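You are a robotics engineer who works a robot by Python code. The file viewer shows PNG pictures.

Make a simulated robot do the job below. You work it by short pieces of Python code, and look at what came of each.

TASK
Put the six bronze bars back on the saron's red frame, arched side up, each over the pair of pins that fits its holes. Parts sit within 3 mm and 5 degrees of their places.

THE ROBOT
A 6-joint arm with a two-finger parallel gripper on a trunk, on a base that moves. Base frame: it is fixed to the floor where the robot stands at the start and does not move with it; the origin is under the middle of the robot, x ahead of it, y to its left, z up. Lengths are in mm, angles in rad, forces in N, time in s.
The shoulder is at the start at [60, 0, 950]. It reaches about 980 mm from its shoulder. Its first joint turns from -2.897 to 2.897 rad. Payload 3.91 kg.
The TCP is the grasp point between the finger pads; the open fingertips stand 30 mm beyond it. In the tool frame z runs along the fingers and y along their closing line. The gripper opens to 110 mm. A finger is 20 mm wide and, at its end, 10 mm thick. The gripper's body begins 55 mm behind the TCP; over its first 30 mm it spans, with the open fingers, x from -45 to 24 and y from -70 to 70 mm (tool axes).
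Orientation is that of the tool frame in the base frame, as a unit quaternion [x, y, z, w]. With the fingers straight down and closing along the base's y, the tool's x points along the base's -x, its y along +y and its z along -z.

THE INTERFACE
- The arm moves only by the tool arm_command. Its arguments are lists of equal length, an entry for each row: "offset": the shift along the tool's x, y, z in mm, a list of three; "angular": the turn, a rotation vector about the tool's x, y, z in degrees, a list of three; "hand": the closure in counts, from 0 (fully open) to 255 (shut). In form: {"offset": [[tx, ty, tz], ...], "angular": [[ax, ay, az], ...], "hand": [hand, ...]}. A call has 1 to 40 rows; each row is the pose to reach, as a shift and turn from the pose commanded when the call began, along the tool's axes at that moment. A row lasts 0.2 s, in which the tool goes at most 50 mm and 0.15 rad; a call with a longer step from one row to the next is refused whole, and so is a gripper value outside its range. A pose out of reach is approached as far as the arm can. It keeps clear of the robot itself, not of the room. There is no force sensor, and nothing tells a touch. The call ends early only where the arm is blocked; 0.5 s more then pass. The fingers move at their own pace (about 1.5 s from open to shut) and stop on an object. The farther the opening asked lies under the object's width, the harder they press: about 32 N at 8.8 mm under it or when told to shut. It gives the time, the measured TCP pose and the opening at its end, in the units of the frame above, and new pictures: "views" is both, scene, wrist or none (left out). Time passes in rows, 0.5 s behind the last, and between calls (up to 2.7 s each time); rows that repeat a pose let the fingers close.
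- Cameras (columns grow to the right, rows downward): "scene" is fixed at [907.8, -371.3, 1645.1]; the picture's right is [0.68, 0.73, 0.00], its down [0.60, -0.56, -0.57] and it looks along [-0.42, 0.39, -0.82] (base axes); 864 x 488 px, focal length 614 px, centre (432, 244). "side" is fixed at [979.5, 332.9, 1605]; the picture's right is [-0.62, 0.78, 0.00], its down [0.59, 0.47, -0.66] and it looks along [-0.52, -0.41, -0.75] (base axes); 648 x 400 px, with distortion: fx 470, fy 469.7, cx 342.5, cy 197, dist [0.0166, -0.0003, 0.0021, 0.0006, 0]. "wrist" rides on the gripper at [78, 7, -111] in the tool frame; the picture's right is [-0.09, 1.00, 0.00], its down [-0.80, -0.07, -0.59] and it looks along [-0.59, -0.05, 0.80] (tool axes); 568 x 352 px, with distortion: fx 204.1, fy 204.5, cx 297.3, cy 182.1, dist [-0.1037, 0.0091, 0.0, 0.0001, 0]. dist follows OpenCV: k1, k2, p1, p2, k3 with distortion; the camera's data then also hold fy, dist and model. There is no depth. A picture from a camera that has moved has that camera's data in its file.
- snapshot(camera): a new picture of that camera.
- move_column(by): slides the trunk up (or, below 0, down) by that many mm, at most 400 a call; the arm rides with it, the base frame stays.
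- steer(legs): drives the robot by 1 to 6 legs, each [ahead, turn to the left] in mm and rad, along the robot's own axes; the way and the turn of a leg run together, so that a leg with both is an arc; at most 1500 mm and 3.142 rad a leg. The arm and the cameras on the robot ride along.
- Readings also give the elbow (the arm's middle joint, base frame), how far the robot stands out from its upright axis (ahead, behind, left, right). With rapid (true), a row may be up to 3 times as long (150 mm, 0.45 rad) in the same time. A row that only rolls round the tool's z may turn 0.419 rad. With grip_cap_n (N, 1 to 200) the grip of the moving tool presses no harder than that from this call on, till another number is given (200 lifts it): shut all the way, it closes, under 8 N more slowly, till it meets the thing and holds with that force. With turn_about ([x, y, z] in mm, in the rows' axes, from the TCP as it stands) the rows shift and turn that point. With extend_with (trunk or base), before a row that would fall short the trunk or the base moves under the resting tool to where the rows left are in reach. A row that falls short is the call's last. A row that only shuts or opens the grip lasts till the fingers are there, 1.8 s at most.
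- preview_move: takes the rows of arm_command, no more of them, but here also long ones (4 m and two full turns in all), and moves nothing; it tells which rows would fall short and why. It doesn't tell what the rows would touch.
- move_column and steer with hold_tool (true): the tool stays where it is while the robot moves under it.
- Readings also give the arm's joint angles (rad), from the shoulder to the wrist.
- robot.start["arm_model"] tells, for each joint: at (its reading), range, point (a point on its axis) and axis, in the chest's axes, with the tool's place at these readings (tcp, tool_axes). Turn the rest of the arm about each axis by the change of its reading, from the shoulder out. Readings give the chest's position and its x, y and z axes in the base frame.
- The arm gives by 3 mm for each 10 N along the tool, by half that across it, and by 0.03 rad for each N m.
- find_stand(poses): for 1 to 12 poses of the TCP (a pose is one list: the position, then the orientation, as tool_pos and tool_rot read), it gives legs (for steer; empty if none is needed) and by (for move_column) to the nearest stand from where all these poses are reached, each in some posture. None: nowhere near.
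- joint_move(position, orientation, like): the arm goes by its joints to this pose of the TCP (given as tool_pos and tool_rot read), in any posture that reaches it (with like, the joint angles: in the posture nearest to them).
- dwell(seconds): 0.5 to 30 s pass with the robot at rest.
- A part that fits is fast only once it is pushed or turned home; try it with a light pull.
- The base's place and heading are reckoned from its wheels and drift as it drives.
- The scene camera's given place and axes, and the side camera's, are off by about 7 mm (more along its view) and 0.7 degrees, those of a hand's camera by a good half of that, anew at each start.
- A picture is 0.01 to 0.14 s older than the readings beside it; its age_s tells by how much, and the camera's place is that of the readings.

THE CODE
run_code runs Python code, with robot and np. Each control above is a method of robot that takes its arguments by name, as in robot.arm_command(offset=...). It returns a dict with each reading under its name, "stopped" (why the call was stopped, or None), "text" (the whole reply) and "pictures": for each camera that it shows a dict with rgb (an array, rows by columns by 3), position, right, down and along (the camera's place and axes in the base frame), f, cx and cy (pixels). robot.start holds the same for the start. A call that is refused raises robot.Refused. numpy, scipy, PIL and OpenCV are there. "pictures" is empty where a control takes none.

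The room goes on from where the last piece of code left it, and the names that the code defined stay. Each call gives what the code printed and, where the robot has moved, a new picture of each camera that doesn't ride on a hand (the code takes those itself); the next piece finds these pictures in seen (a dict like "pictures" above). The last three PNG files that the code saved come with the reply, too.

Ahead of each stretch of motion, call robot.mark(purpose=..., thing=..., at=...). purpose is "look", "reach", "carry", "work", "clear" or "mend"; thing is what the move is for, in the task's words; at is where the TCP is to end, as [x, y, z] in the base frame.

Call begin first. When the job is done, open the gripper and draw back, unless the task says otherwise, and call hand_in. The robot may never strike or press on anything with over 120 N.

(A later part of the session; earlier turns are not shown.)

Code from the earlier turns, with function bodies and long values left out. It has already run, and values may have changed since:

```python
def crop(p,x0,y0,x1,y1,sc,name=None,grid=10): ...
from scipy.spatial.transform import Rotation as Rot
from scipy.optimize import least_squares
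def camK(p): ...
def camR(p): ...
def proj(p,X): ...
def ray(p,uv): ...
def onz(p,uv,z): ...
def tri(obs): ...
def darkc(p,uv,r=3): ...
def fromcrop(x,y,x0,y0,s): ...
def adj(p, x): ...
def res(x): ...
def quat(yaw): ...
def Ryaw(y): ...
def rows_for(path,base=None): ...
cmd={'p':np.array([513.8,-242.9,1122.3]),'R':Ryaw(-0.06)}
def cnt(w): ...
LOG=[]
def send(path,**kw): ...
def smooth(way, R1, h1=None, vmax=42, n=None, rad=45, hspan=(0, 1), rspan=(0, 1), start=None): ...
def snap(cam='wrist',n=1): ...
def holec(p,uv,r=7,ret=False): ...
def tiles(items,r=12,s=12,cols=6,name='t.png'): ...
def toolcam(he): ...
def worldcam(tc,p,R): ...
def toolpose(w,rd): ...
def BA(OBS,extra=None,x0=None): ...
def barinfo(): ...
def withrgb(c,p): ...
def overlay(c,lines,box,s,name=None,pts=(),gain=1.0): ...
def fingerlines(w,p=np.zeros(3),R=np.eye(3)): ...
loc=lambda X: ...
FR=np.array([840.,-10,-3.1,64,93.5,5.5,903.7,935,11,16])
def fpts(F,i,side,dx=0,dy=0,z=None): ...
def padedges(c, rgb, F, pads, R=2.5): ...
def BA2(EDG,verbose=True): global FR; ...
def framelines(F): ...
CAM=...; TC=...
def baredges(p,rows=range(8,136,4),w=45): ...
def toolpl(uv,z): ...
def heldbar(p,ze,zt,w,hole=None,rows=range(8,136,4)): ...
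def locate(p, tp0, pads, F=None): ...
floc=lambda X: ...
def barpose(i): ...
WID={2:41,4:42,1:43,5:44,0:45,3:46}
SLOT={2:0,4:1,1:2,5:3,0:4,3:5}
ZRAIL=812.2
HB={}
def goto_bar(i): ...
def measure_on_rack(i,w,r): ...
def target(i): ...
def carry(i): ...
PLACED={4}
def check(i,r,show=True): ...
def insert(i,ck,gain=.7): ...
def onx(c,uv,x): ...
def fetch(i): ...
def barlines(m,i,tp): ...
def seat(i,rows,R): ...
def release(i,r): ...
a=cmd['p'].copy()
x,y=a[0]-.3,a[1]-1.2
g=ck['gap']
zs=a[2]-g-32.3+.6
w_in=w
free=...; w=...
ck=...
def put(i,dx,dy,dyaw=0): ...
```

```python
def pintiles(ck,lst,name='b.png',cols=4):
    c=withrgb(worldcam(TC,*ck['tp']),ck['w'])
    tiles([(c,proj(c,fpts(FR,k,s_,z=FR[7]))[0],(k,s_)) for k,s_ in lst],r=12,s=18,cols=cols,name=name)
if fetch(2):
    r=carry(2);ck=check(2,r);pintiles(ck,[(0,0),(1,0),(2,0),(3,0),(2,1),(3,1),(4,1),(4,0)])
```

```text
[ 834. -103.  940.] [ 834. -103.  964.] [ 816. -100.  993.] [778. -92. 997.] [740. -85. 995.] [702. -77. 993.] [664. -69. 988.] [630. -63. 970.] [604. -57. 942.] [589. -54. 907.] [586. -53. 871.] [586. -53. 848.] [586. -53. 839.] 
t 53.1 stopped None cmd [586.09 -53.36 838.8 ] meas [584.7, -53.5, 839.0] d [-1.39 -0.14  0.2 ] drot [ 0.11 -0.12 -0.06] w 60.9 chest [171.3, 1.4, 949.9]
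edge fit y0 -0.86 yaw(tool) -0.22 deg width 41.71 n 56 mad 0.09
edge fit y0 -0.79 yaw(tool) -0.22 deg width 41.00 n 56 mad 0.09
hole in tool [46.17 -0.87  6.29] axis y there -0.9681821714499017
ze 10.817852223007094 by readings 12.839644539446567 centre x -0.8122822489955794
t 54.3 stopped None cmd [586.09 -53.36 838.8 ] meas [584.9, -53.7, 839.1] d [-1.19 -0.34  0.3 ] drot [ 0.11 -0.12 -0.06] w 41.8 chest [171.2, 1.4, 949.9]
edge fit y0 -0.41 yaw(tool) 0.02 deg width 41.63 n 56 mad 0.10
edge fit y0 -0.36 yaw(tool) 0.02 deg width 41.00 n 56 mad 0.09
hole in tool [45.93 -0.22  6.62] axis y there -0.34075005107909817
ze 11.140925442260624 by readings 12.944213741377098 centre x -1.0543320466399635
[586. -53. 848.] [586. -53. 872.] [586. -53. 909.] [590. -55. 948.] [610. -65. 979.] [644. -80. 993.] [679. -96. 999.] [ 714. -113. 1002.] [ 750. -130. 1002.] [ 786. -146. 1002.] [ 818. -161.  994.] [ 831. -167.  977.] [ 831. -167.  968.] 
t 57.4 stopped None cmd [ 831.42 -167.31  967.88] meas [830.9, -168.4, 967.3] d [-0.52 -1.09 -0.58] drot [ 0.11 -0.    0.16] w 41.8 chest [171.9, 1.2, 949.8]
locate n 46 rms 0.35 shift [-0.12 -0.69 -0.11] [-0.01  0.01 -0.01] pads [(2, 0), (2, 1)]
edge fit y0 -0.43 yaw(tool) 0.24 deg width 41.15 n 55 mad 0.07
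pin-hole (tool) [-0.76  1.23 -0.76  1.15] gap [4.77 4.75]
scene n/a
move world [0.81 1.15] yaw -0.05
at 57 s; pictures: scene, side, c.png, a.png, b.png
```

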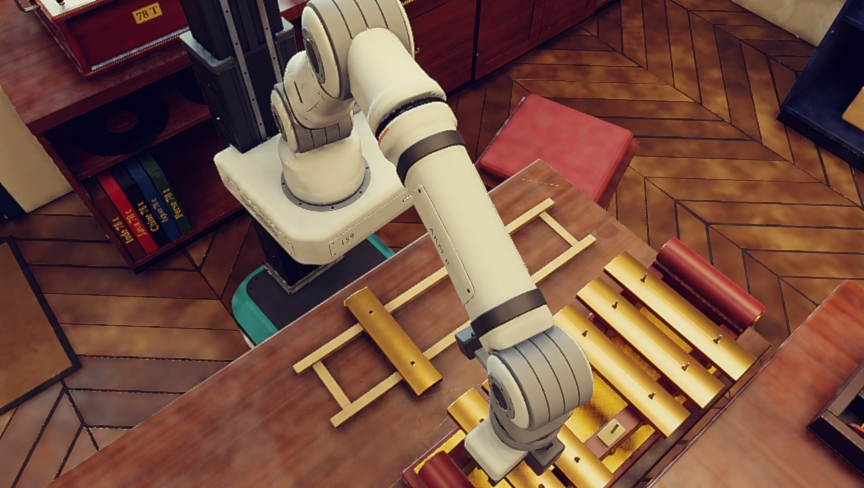

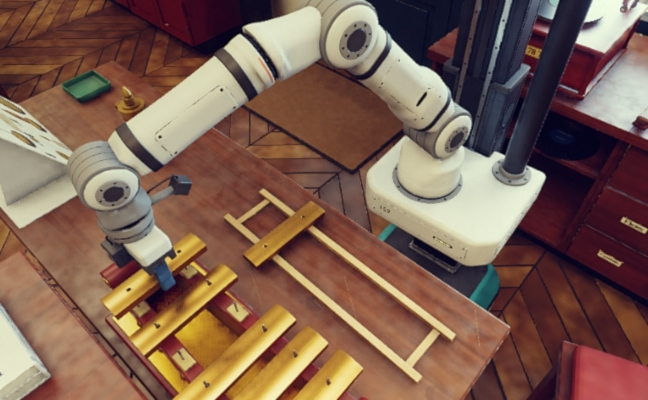

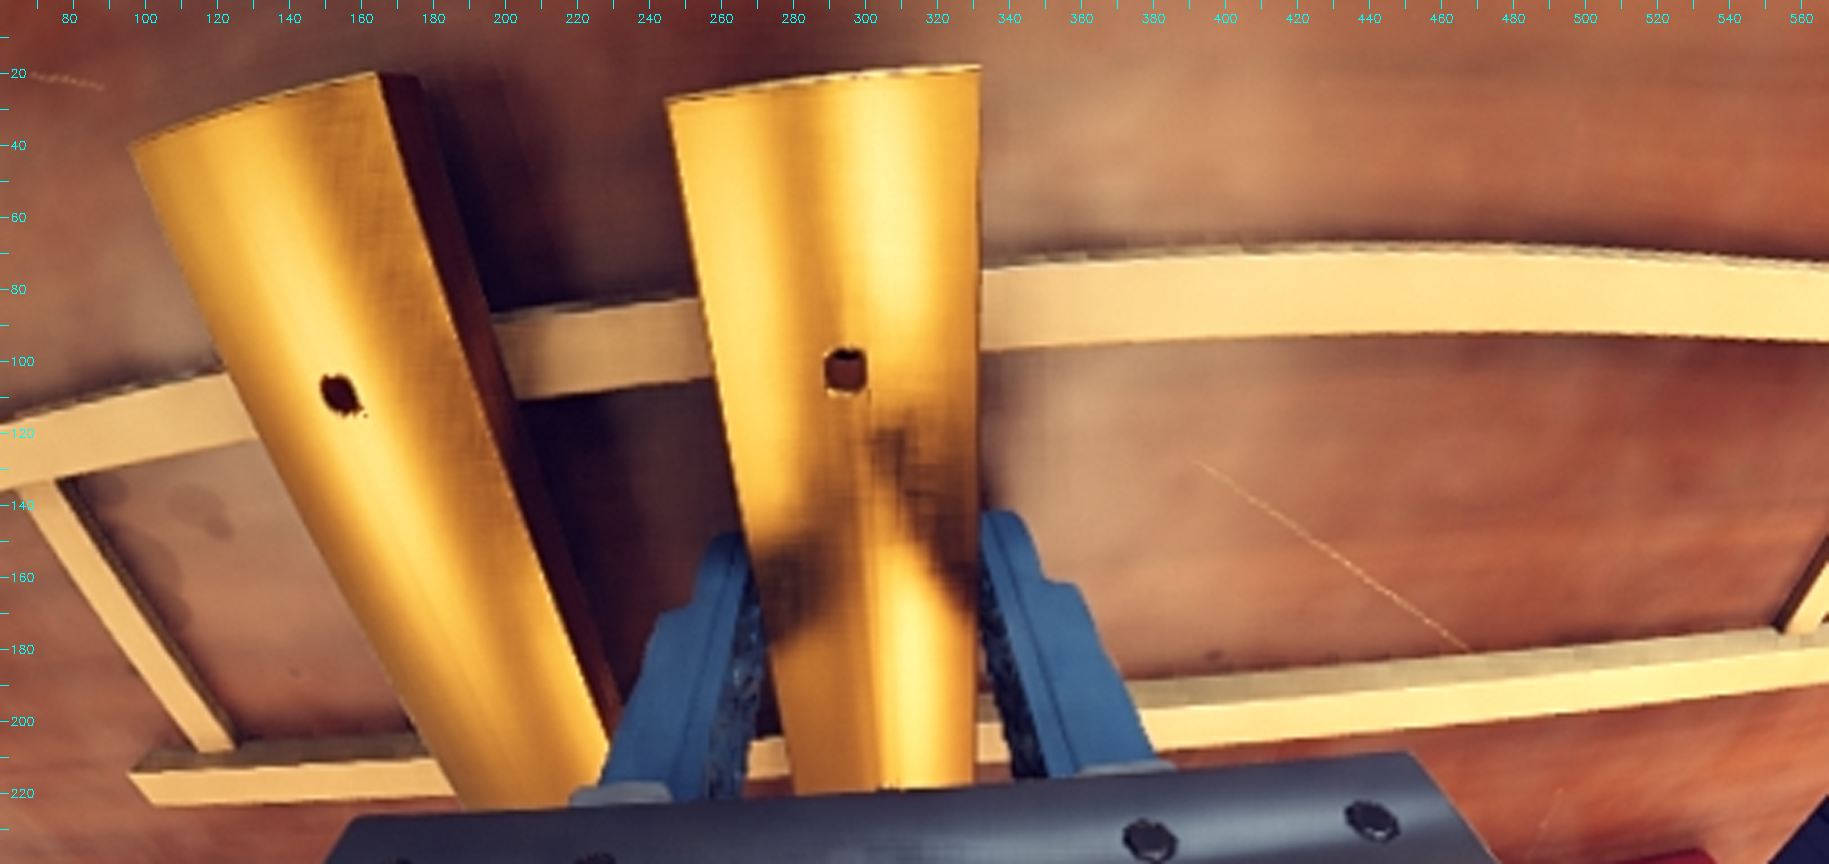

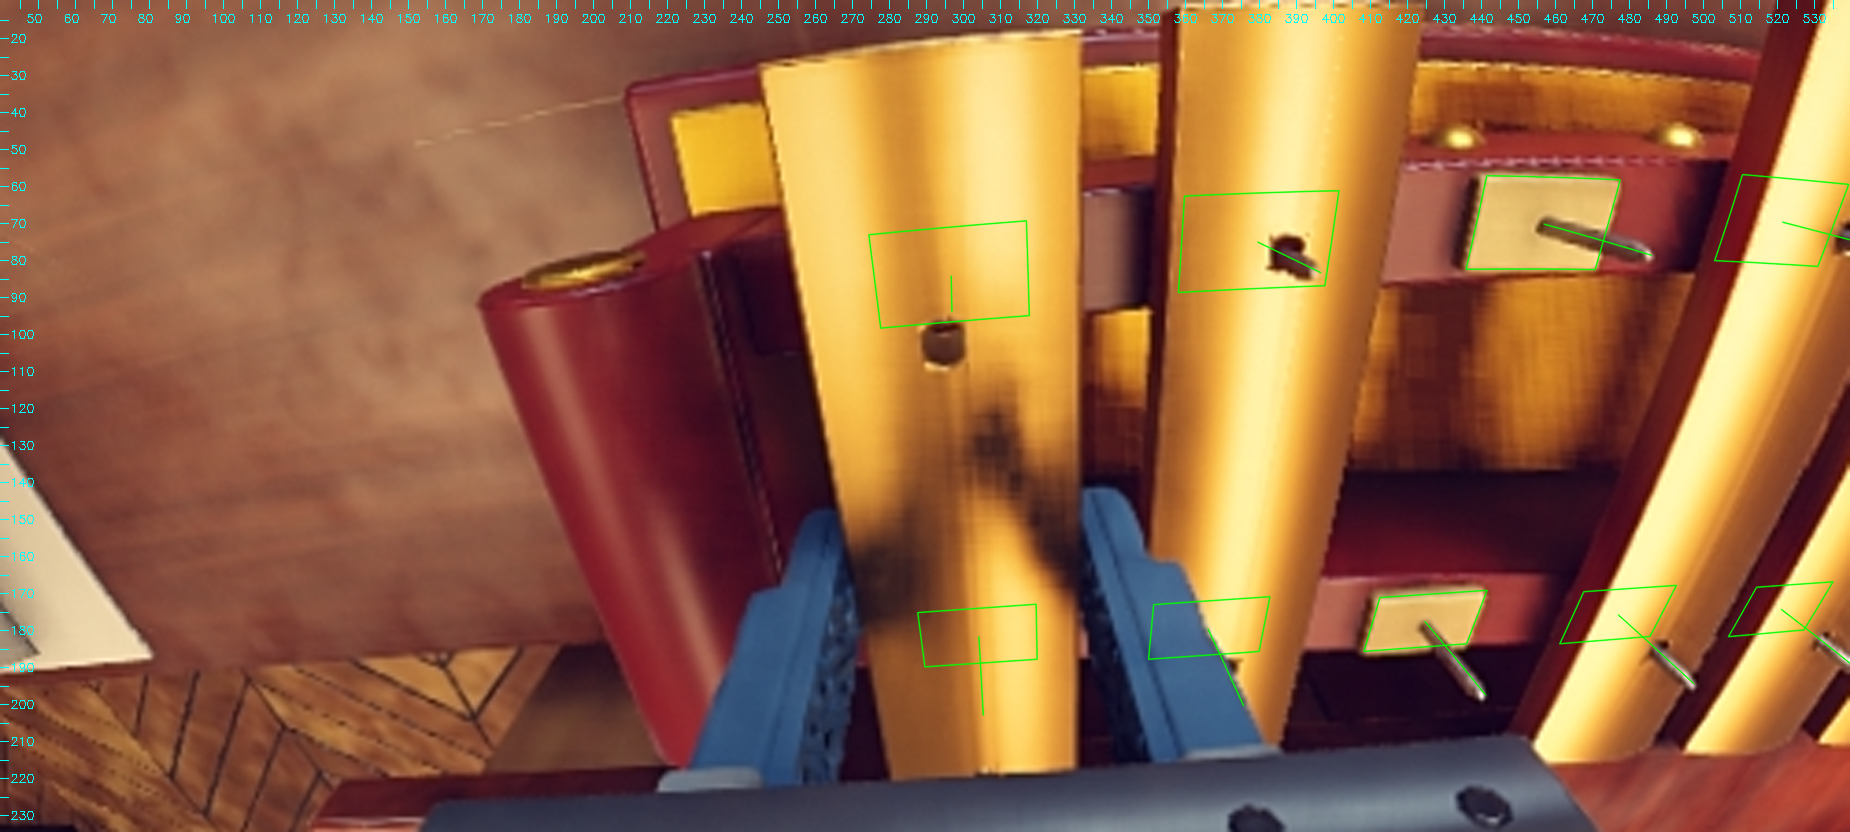

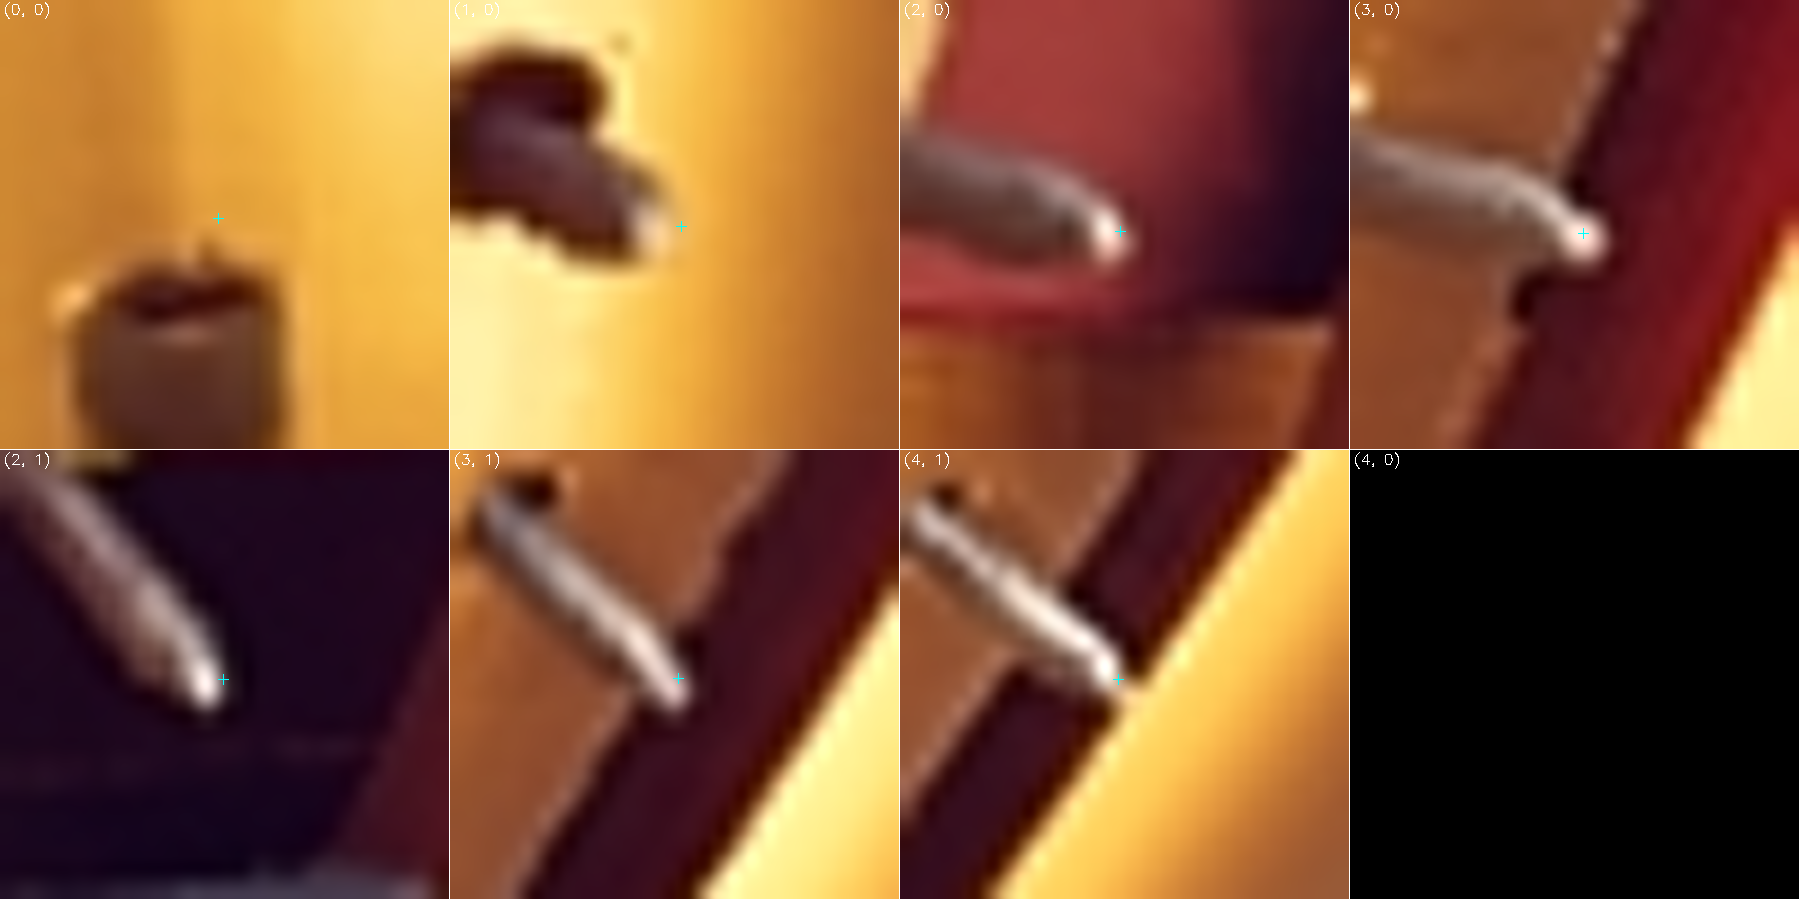

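```python
print('board edge',floc(onz(worldcam(TC,*ck['tp']),[(229,79),(249,158)],906.3)))
print(put(2,.6,.8))
```

```text
board edge [[ -55.85 -211.31  906.3 ]
 [  14.33 -210.32  906.3 ]]
t 59.4 stopped None cmd [ 832.02 -166.51  931.82] meas [833.1, -165.7, 931.8] d [ 1.08  0.81 -0.02] drot [ 0.11 -0.   -0.07] w 41.8 chest [171.8, 1.1, 949.9]
locate n 47 rms 0.75 shift [-0.43 -1.38  0.37] [ 0.01 -0.02  0.  ] pads [(2, 0), (2, 1)]
edge fit y0 -0.48 yaw(tool) 0.33 deg width 41.13 n 56 mad 0.08
bar bottom above pad 1.8972839388564822
t 60.2 stopped None cmd [ 832.02 -166.51  931.82] meas [830.9, -165.5, 931.8] d [-1.12  1.01 -0.02] drot [ 0.11 -0.   -0.07] w 47.9 chest [171.3, 1.4, 949.9]
edge fit y0 -1.20 yaw(tool) 0.29 deg width 41.13 n 54 mad 0.09
True
at 60 s; pictures: scene, side, a.png
```

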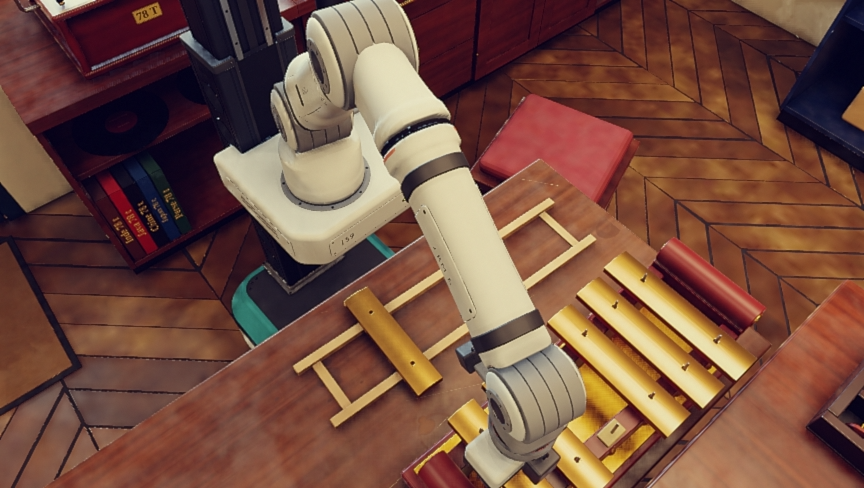

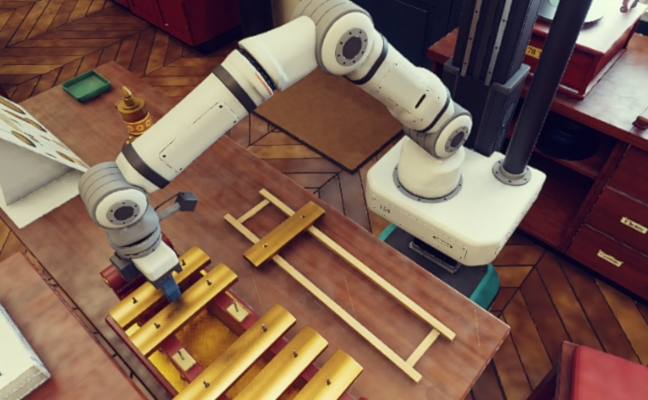

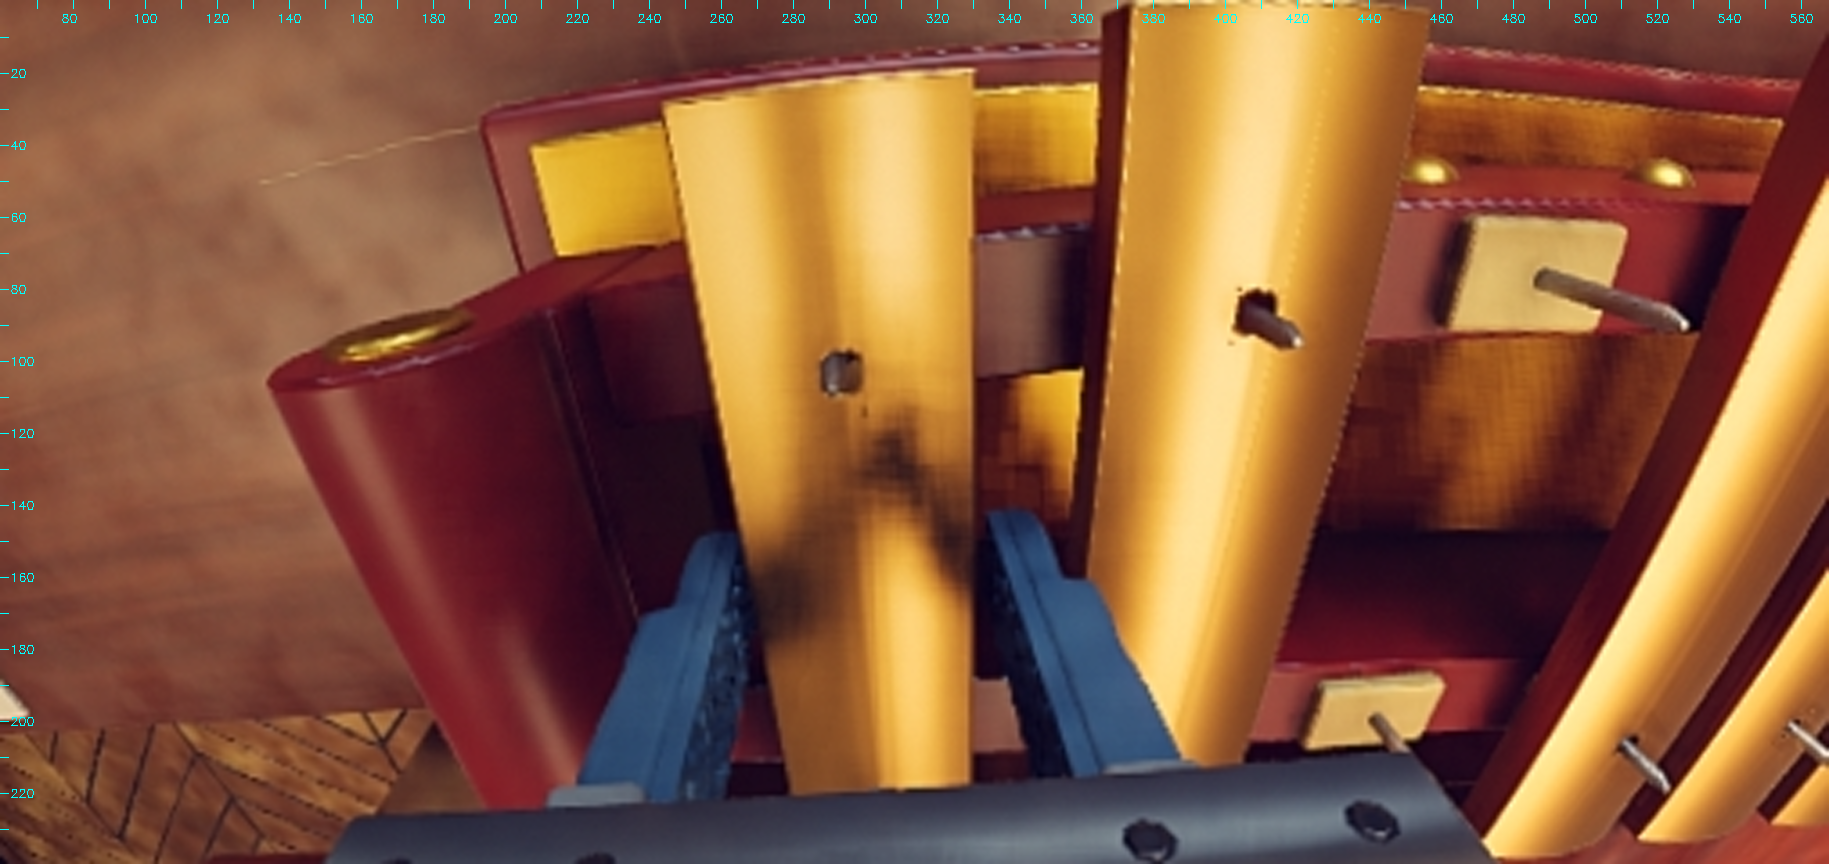

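```python
if fetch(1):
    r=carry(1);w=snap('wrist',3);tp=toolpose(w,r);rh=r
    e=heldbar(w,HB[1]['ze'],HB[1]['zt'],WID[1])
    ck={'tp':tp,'w':w};lst=[(0,0),(1,0),(3,0),(4,0),(0,1),(4,1),(5,1),(2,0)]
    pintiles(ck,lst)
    for k,s_ in lst: print(k,s_,proj(worldcam(TC,*tp),fpts(FR,k,s_,z=FR[7]))[0])
    overlay(withrgb(worldcam(TC,*tp),w),framelines(FR),(40,10,540,235),3.7,'a.png')
```

```text
[ 832. -167.  941.] [ 831. -166.  965.] [ 812. -164.  994.] [ 774. -159.  997.] [ 736. -155.  995.] [ 697. -150.  993.] [ 658. -145.  988.] [ 624. -141.  971.] [ 598. -138.  942.] [ 582. -136.  907.] [ 579. -135.  871.] [ 579. -135.  848.] [ 579. -135.  839.] 
t 63.2 stopped None cmd [ 579.45 -135.21  838.8 ] meas [579.3, -134.6, 839.8] d [-0.15  0.61  1.  ] drot [-0.01 -0.23 -0.06] w 62.6 chest [171.3, 1.3, 949.9]
edge fit y0 -0.66 yaw(tool) -0.15 deg width 43.80 n 64 mad 0.07
edge fit y0 -0.59 yaw(tool) -0.15 deg width 43.00 n 64 mad 0.06
hole in tool [51.77 -0.66  8.52] axis y there -0.7311982936169139
ze 13.467856072839467 by readings 15.707332131236171 centre x -0.7665004075376061
t 64.4 stopped None cmd [ 579.45 -135.21  838.8 ] meas [579.3, -134.5, 839.6] d [-0.15  0.71  0.8 ] drot [-0.01 -0.23 -0.06] w 43.7 chest [171.2, 1.4, 949.8]
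edge fit y0 -0.31 yaw(tool) 0.04 deg width 43.74 n 64 mad 0.10
edge fit y0 -0.25 yaw(tool) 0.04 deg width 43.00 n 64 mad 0.10
hole in tool [51.6  -0.12  8.46] axis y there -0.21828803333356686
ze 13.404259094174094 by readings 15.47353570849873 centre x -0.9386428913038927
[ 579. -135.  848.] [ 579. -135.  872.] [ 579. -135.  910.] [ 584. -134.  949.] [ 606. -125.  980.] [ 641. -112.  993.] [678. -99. 999.] [ 715.  -85. 1002.] [ 753.  -71. 1002.] [ 790.  -57. 1002.] [824. -45. 995.] [837. -40. 977.] [838. -39. 968.] 
t 68.2 stopped None cmd [838.06 -39.39 967.94] meas [836.8, -40.8, 967.9] d [-1.26 -1.41 -0.04] drot [ 0.24  0.45 -0.08] w 43.7 chest [172.0, 1.3, 949.8]
edge fit y0 -0.09 yaw(tool) -0.07 deg width 43.05 n 64 mad 0.07
0 0 [120.94 116.9 ]
1 0 [199.64 100.16]
3 0 [397.09  73.63]
4 0 [487.53  69.19]
0 1 [172.95 210.99]
4 1 [439.19 201.34]
5 1 [494.92 197.9 ]
2 0 [295.6   84.72]
at 68 s; pictures: scene, side, c.png, b.png, a.png
```

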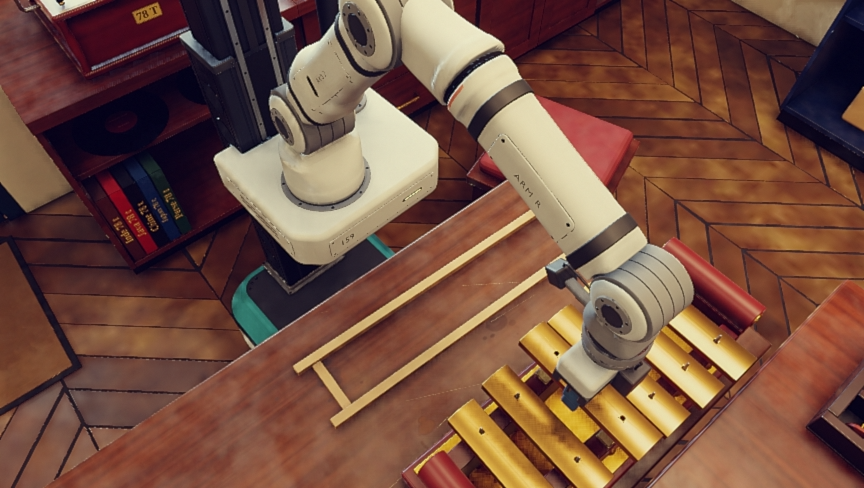

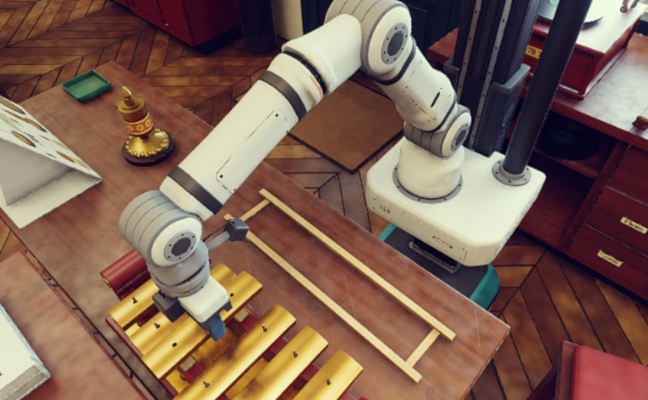

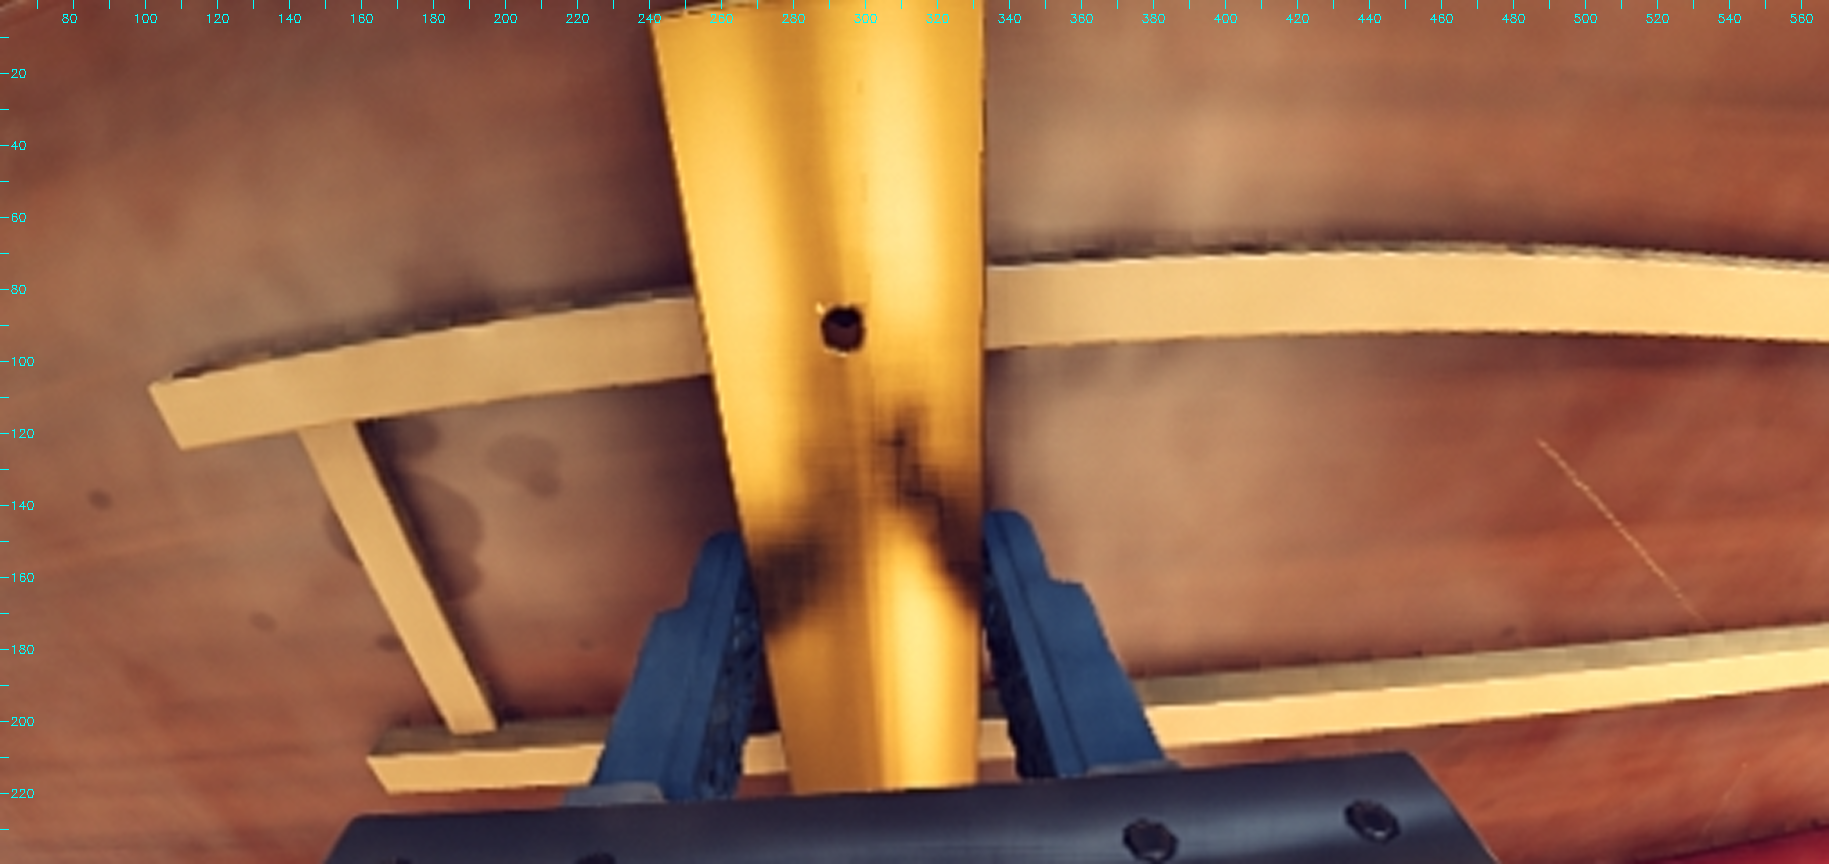

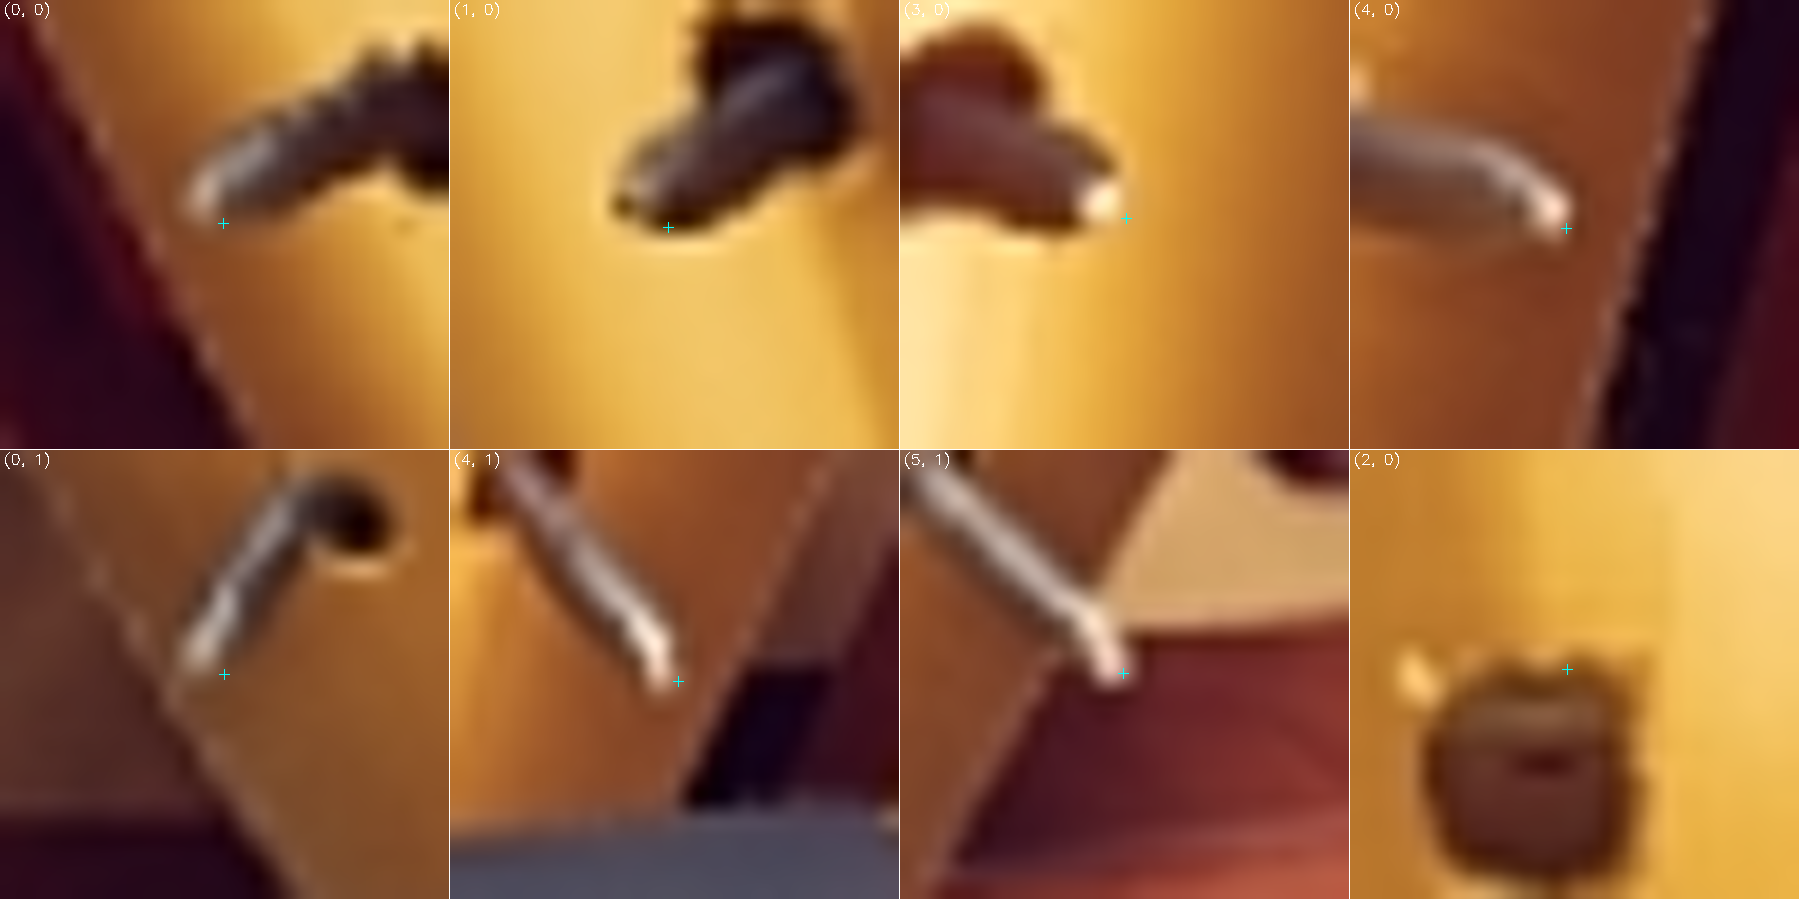

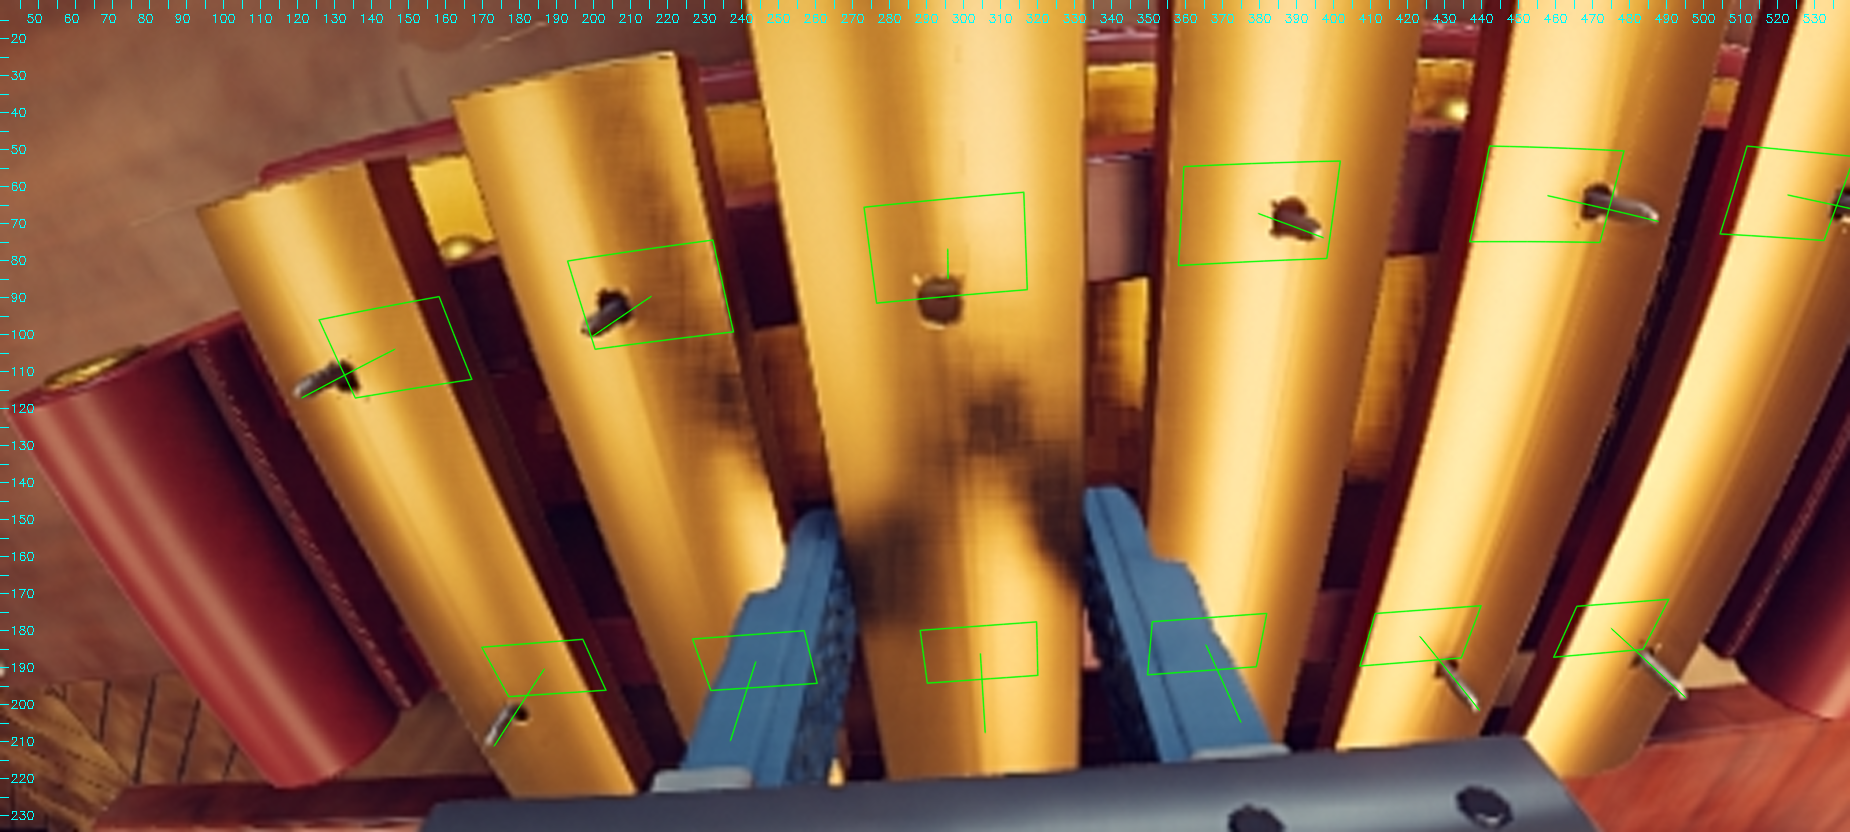

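```python
dpx={(0,0):(-1.2,-1.05),(1,0):(-2.0,-1.2),(3,0):(-1.2,-.8),(4,0):(-.7,-.9),(0,1):(-1.4,-.7),(4,1):(-1,-.3),(5,1):(-.6,-.2)}
X=np.array([fpts(FR,k,s_,z=FR[7]) for k,s_ in dpx]);uv=proj(worldcam(TC,*tp),X)+np.array(list(dpx.values()))
pose=lambda d:(tp[0]+d[:3],Rot.from_rotvec(d[3:]).as_matrix()@tp[1])
s_=least_squares(lambda d:np.r_[((proj(worldcam(TC,*pose(d)),X)-uv)/.35).ravel(),d/[.7,.7,.7,.002,.002,.002]],np.zeros(6),x_scale=[1,1,1,.001,.001,.001])
tp2=pose(s_.x);print(s_.x[:3],np.degrees(s_.x[3:]),s_.fun[:-6]*.35)
m=HB[1];_,_,(cx,cy)=target(1);cx-=.3
pins=np.array([(fpts(FR,2,k,z=FR[7])-tp2[0])@tp2[1] for k in(0,1)]);holes=np.array([[cx+k*m['sp']/2,cy] for k in(1,-1)])
err=pins[:,:2]-holes;print('pin-hole',err.ravel(),'gap',pins[:,2]-m['zb'],'world',(tp2[1]@np.r_[err.mean(0),0])[:2],'yaw',np.degrees((err[1,1]-err[0,1])/m['sp']))
ck['gap']=pins[:,2].mean()-m['zb']-.4
ps=snap('scene',2);Xh=np.array([tp2[0]+tp2[1]@[h[0],h[1],m['zt']+1.6] for h in holes]);uvh=proj(CAM['sc'],Xh)
print('scene far hole: pin-hole',(fpts(FR,2,1)-onz(CAM['sc'],[darkc(ps,uvh[1])],Xh[1,2])[0])[:2])
```

```text
[0.74 0.96 0.03] [-0.04 -0.02  0.08] [-0.28  0.05  0.37  0.17 -0.03 -0.18 -0.1   0.05  0.11  0.01  0.17  0.   -0.02  0.  ]
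pin-hole [ 0.01  0.13  0.01 -0.  ] gap [5.08 4.56] world [-0.    0.07] yaw -0.07323846787210218
scene far hole: pin-hole [0.1  0.38]
at 68 s; pictures: none, as the robot has not moved
```

```python
print(put(1,0,0))
```

```text
t 70.1 stopped None cmd [838.06 -39.39 932.23] meas [837.0, -39.3, 933.0] d [-1.06  0.09  0.77] drot [ 0.11 -0.12 -0.08] w 43.7 chest [171.9, 1.4, 949.9]
edge fit y0 -0.15 yaw(tool) -0.01 deg width 43.00 n 63 mad 0.09
bar bottom above pad 2.95488938165283
False
at 70 s; pictures: scene, side, a.png
```

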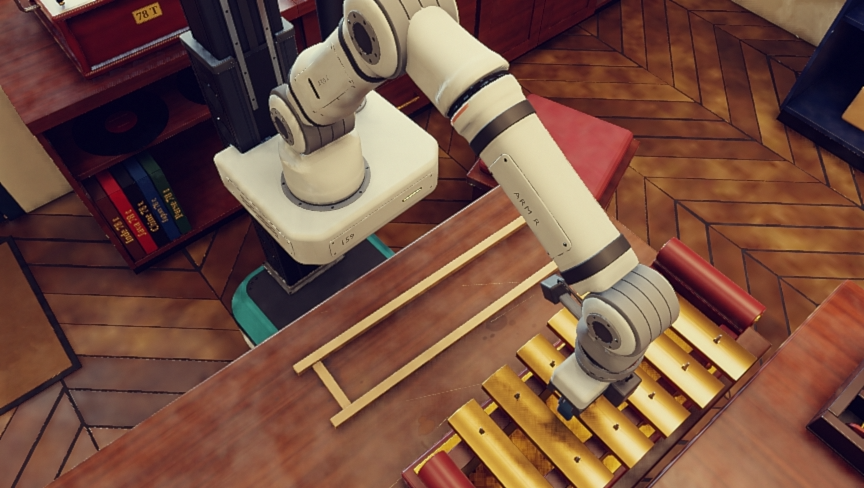

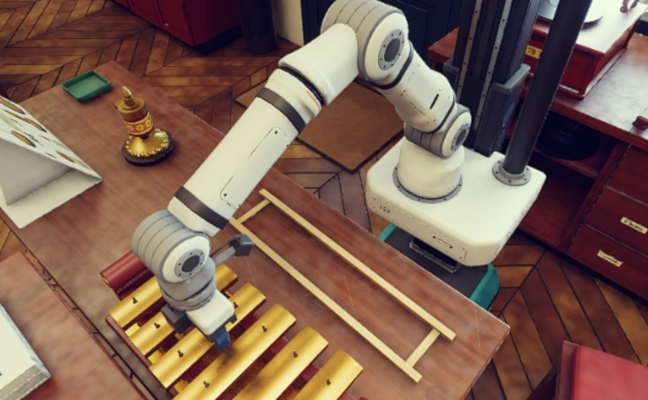

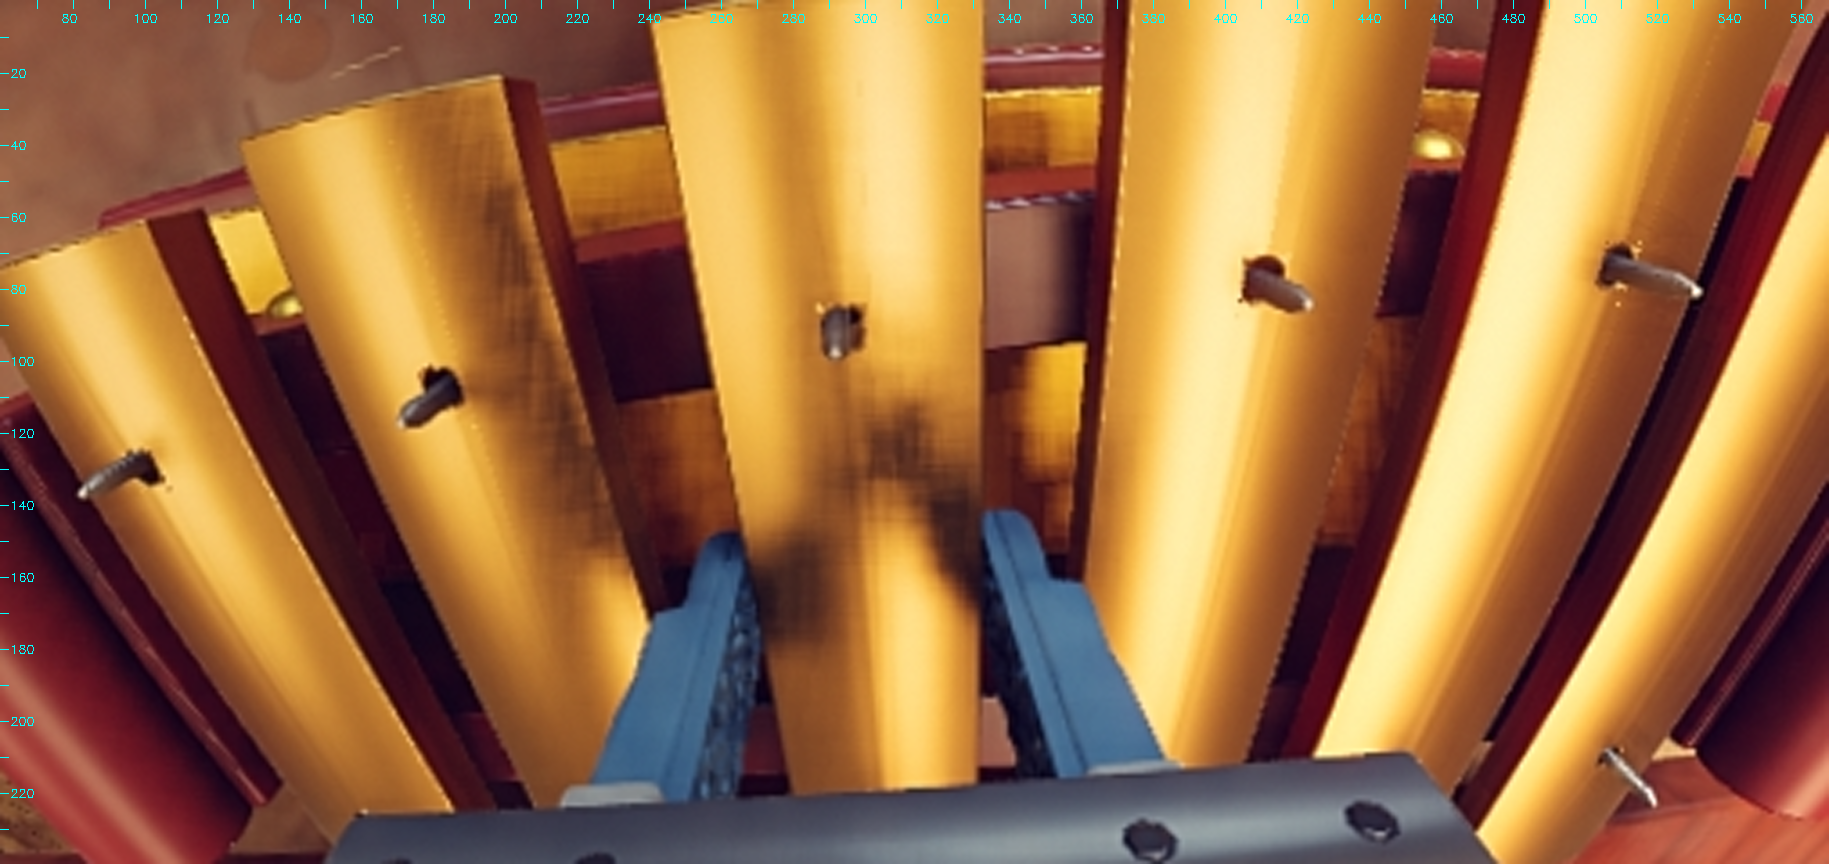

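```python
w=release(1,LOG[-1][2])
p=cmd['p'].copy()
robot.mark(purpose='clear',thing='bronze bars',at=[660,-40,1080])
path=smooth([(p[0],p[1],1030),(660,-40,1080)],cmd['R'],0,rad=50,hspan=(.25,.9))
r=send(path)
ps=snap('scene',4);pd=snap('side',4);w=snap('wrist',3)
TH={i:(barpose(i)[1]-ZRAIL,barpose(i)[2]-ZRAIL) for i in range(6)}
L=[];Hh=[]
for i,s in SLOT.items():
    ln=170+10*s;sp=FR[4]+FR[5]*s;z=FR[6]+TH[i][0]
    L.append([fpts(FR,s,0,sp/2+a*ln/2,b*WID[i]/2,z=z) for a,b in[(-1,-1),(1,-1),(1,1),(-1,1),(-1,-1)]])
    Hh+=[fpts(FR,s,k,z=FR[7]) for k in(0,1)]
overlay(withrgb(CAM['sc'],ps),L,(430,235,780,488),5,'a.png',pts=Hh)
overlay(withrgb(CAM['sd'],pd),L,(90,225,375,400),6,'b.png',pts=Hh)
crop(ps,430,235,780,488,5,'c.png')
```

```text
t 71.6 stopped None cmd [838.06 -39.39 932.23] meas [836.5, -40.8, 933.2] d [-1.56 -1.41  0.97] drot [ 0.11 -0.    0.03] w 50.0 chest [171.3, 1.4, 949.8]
edge fit y0 -0.08 yaw(tool) -0.00 deg width 43.07 n 64 mad 0.10
t 73.9 stopped None cmd [ 660.  -40. 1080.] meas [660.1, -40.1, 1079.1] d [ 0.1 -0.1 -0.9] drot [ 0.23 -0.01  0.03] w 109.9 chest [171.2, 1.4, 949.8]
at 74 s; pictures: scene, side, a.png, b.png, c.png
```

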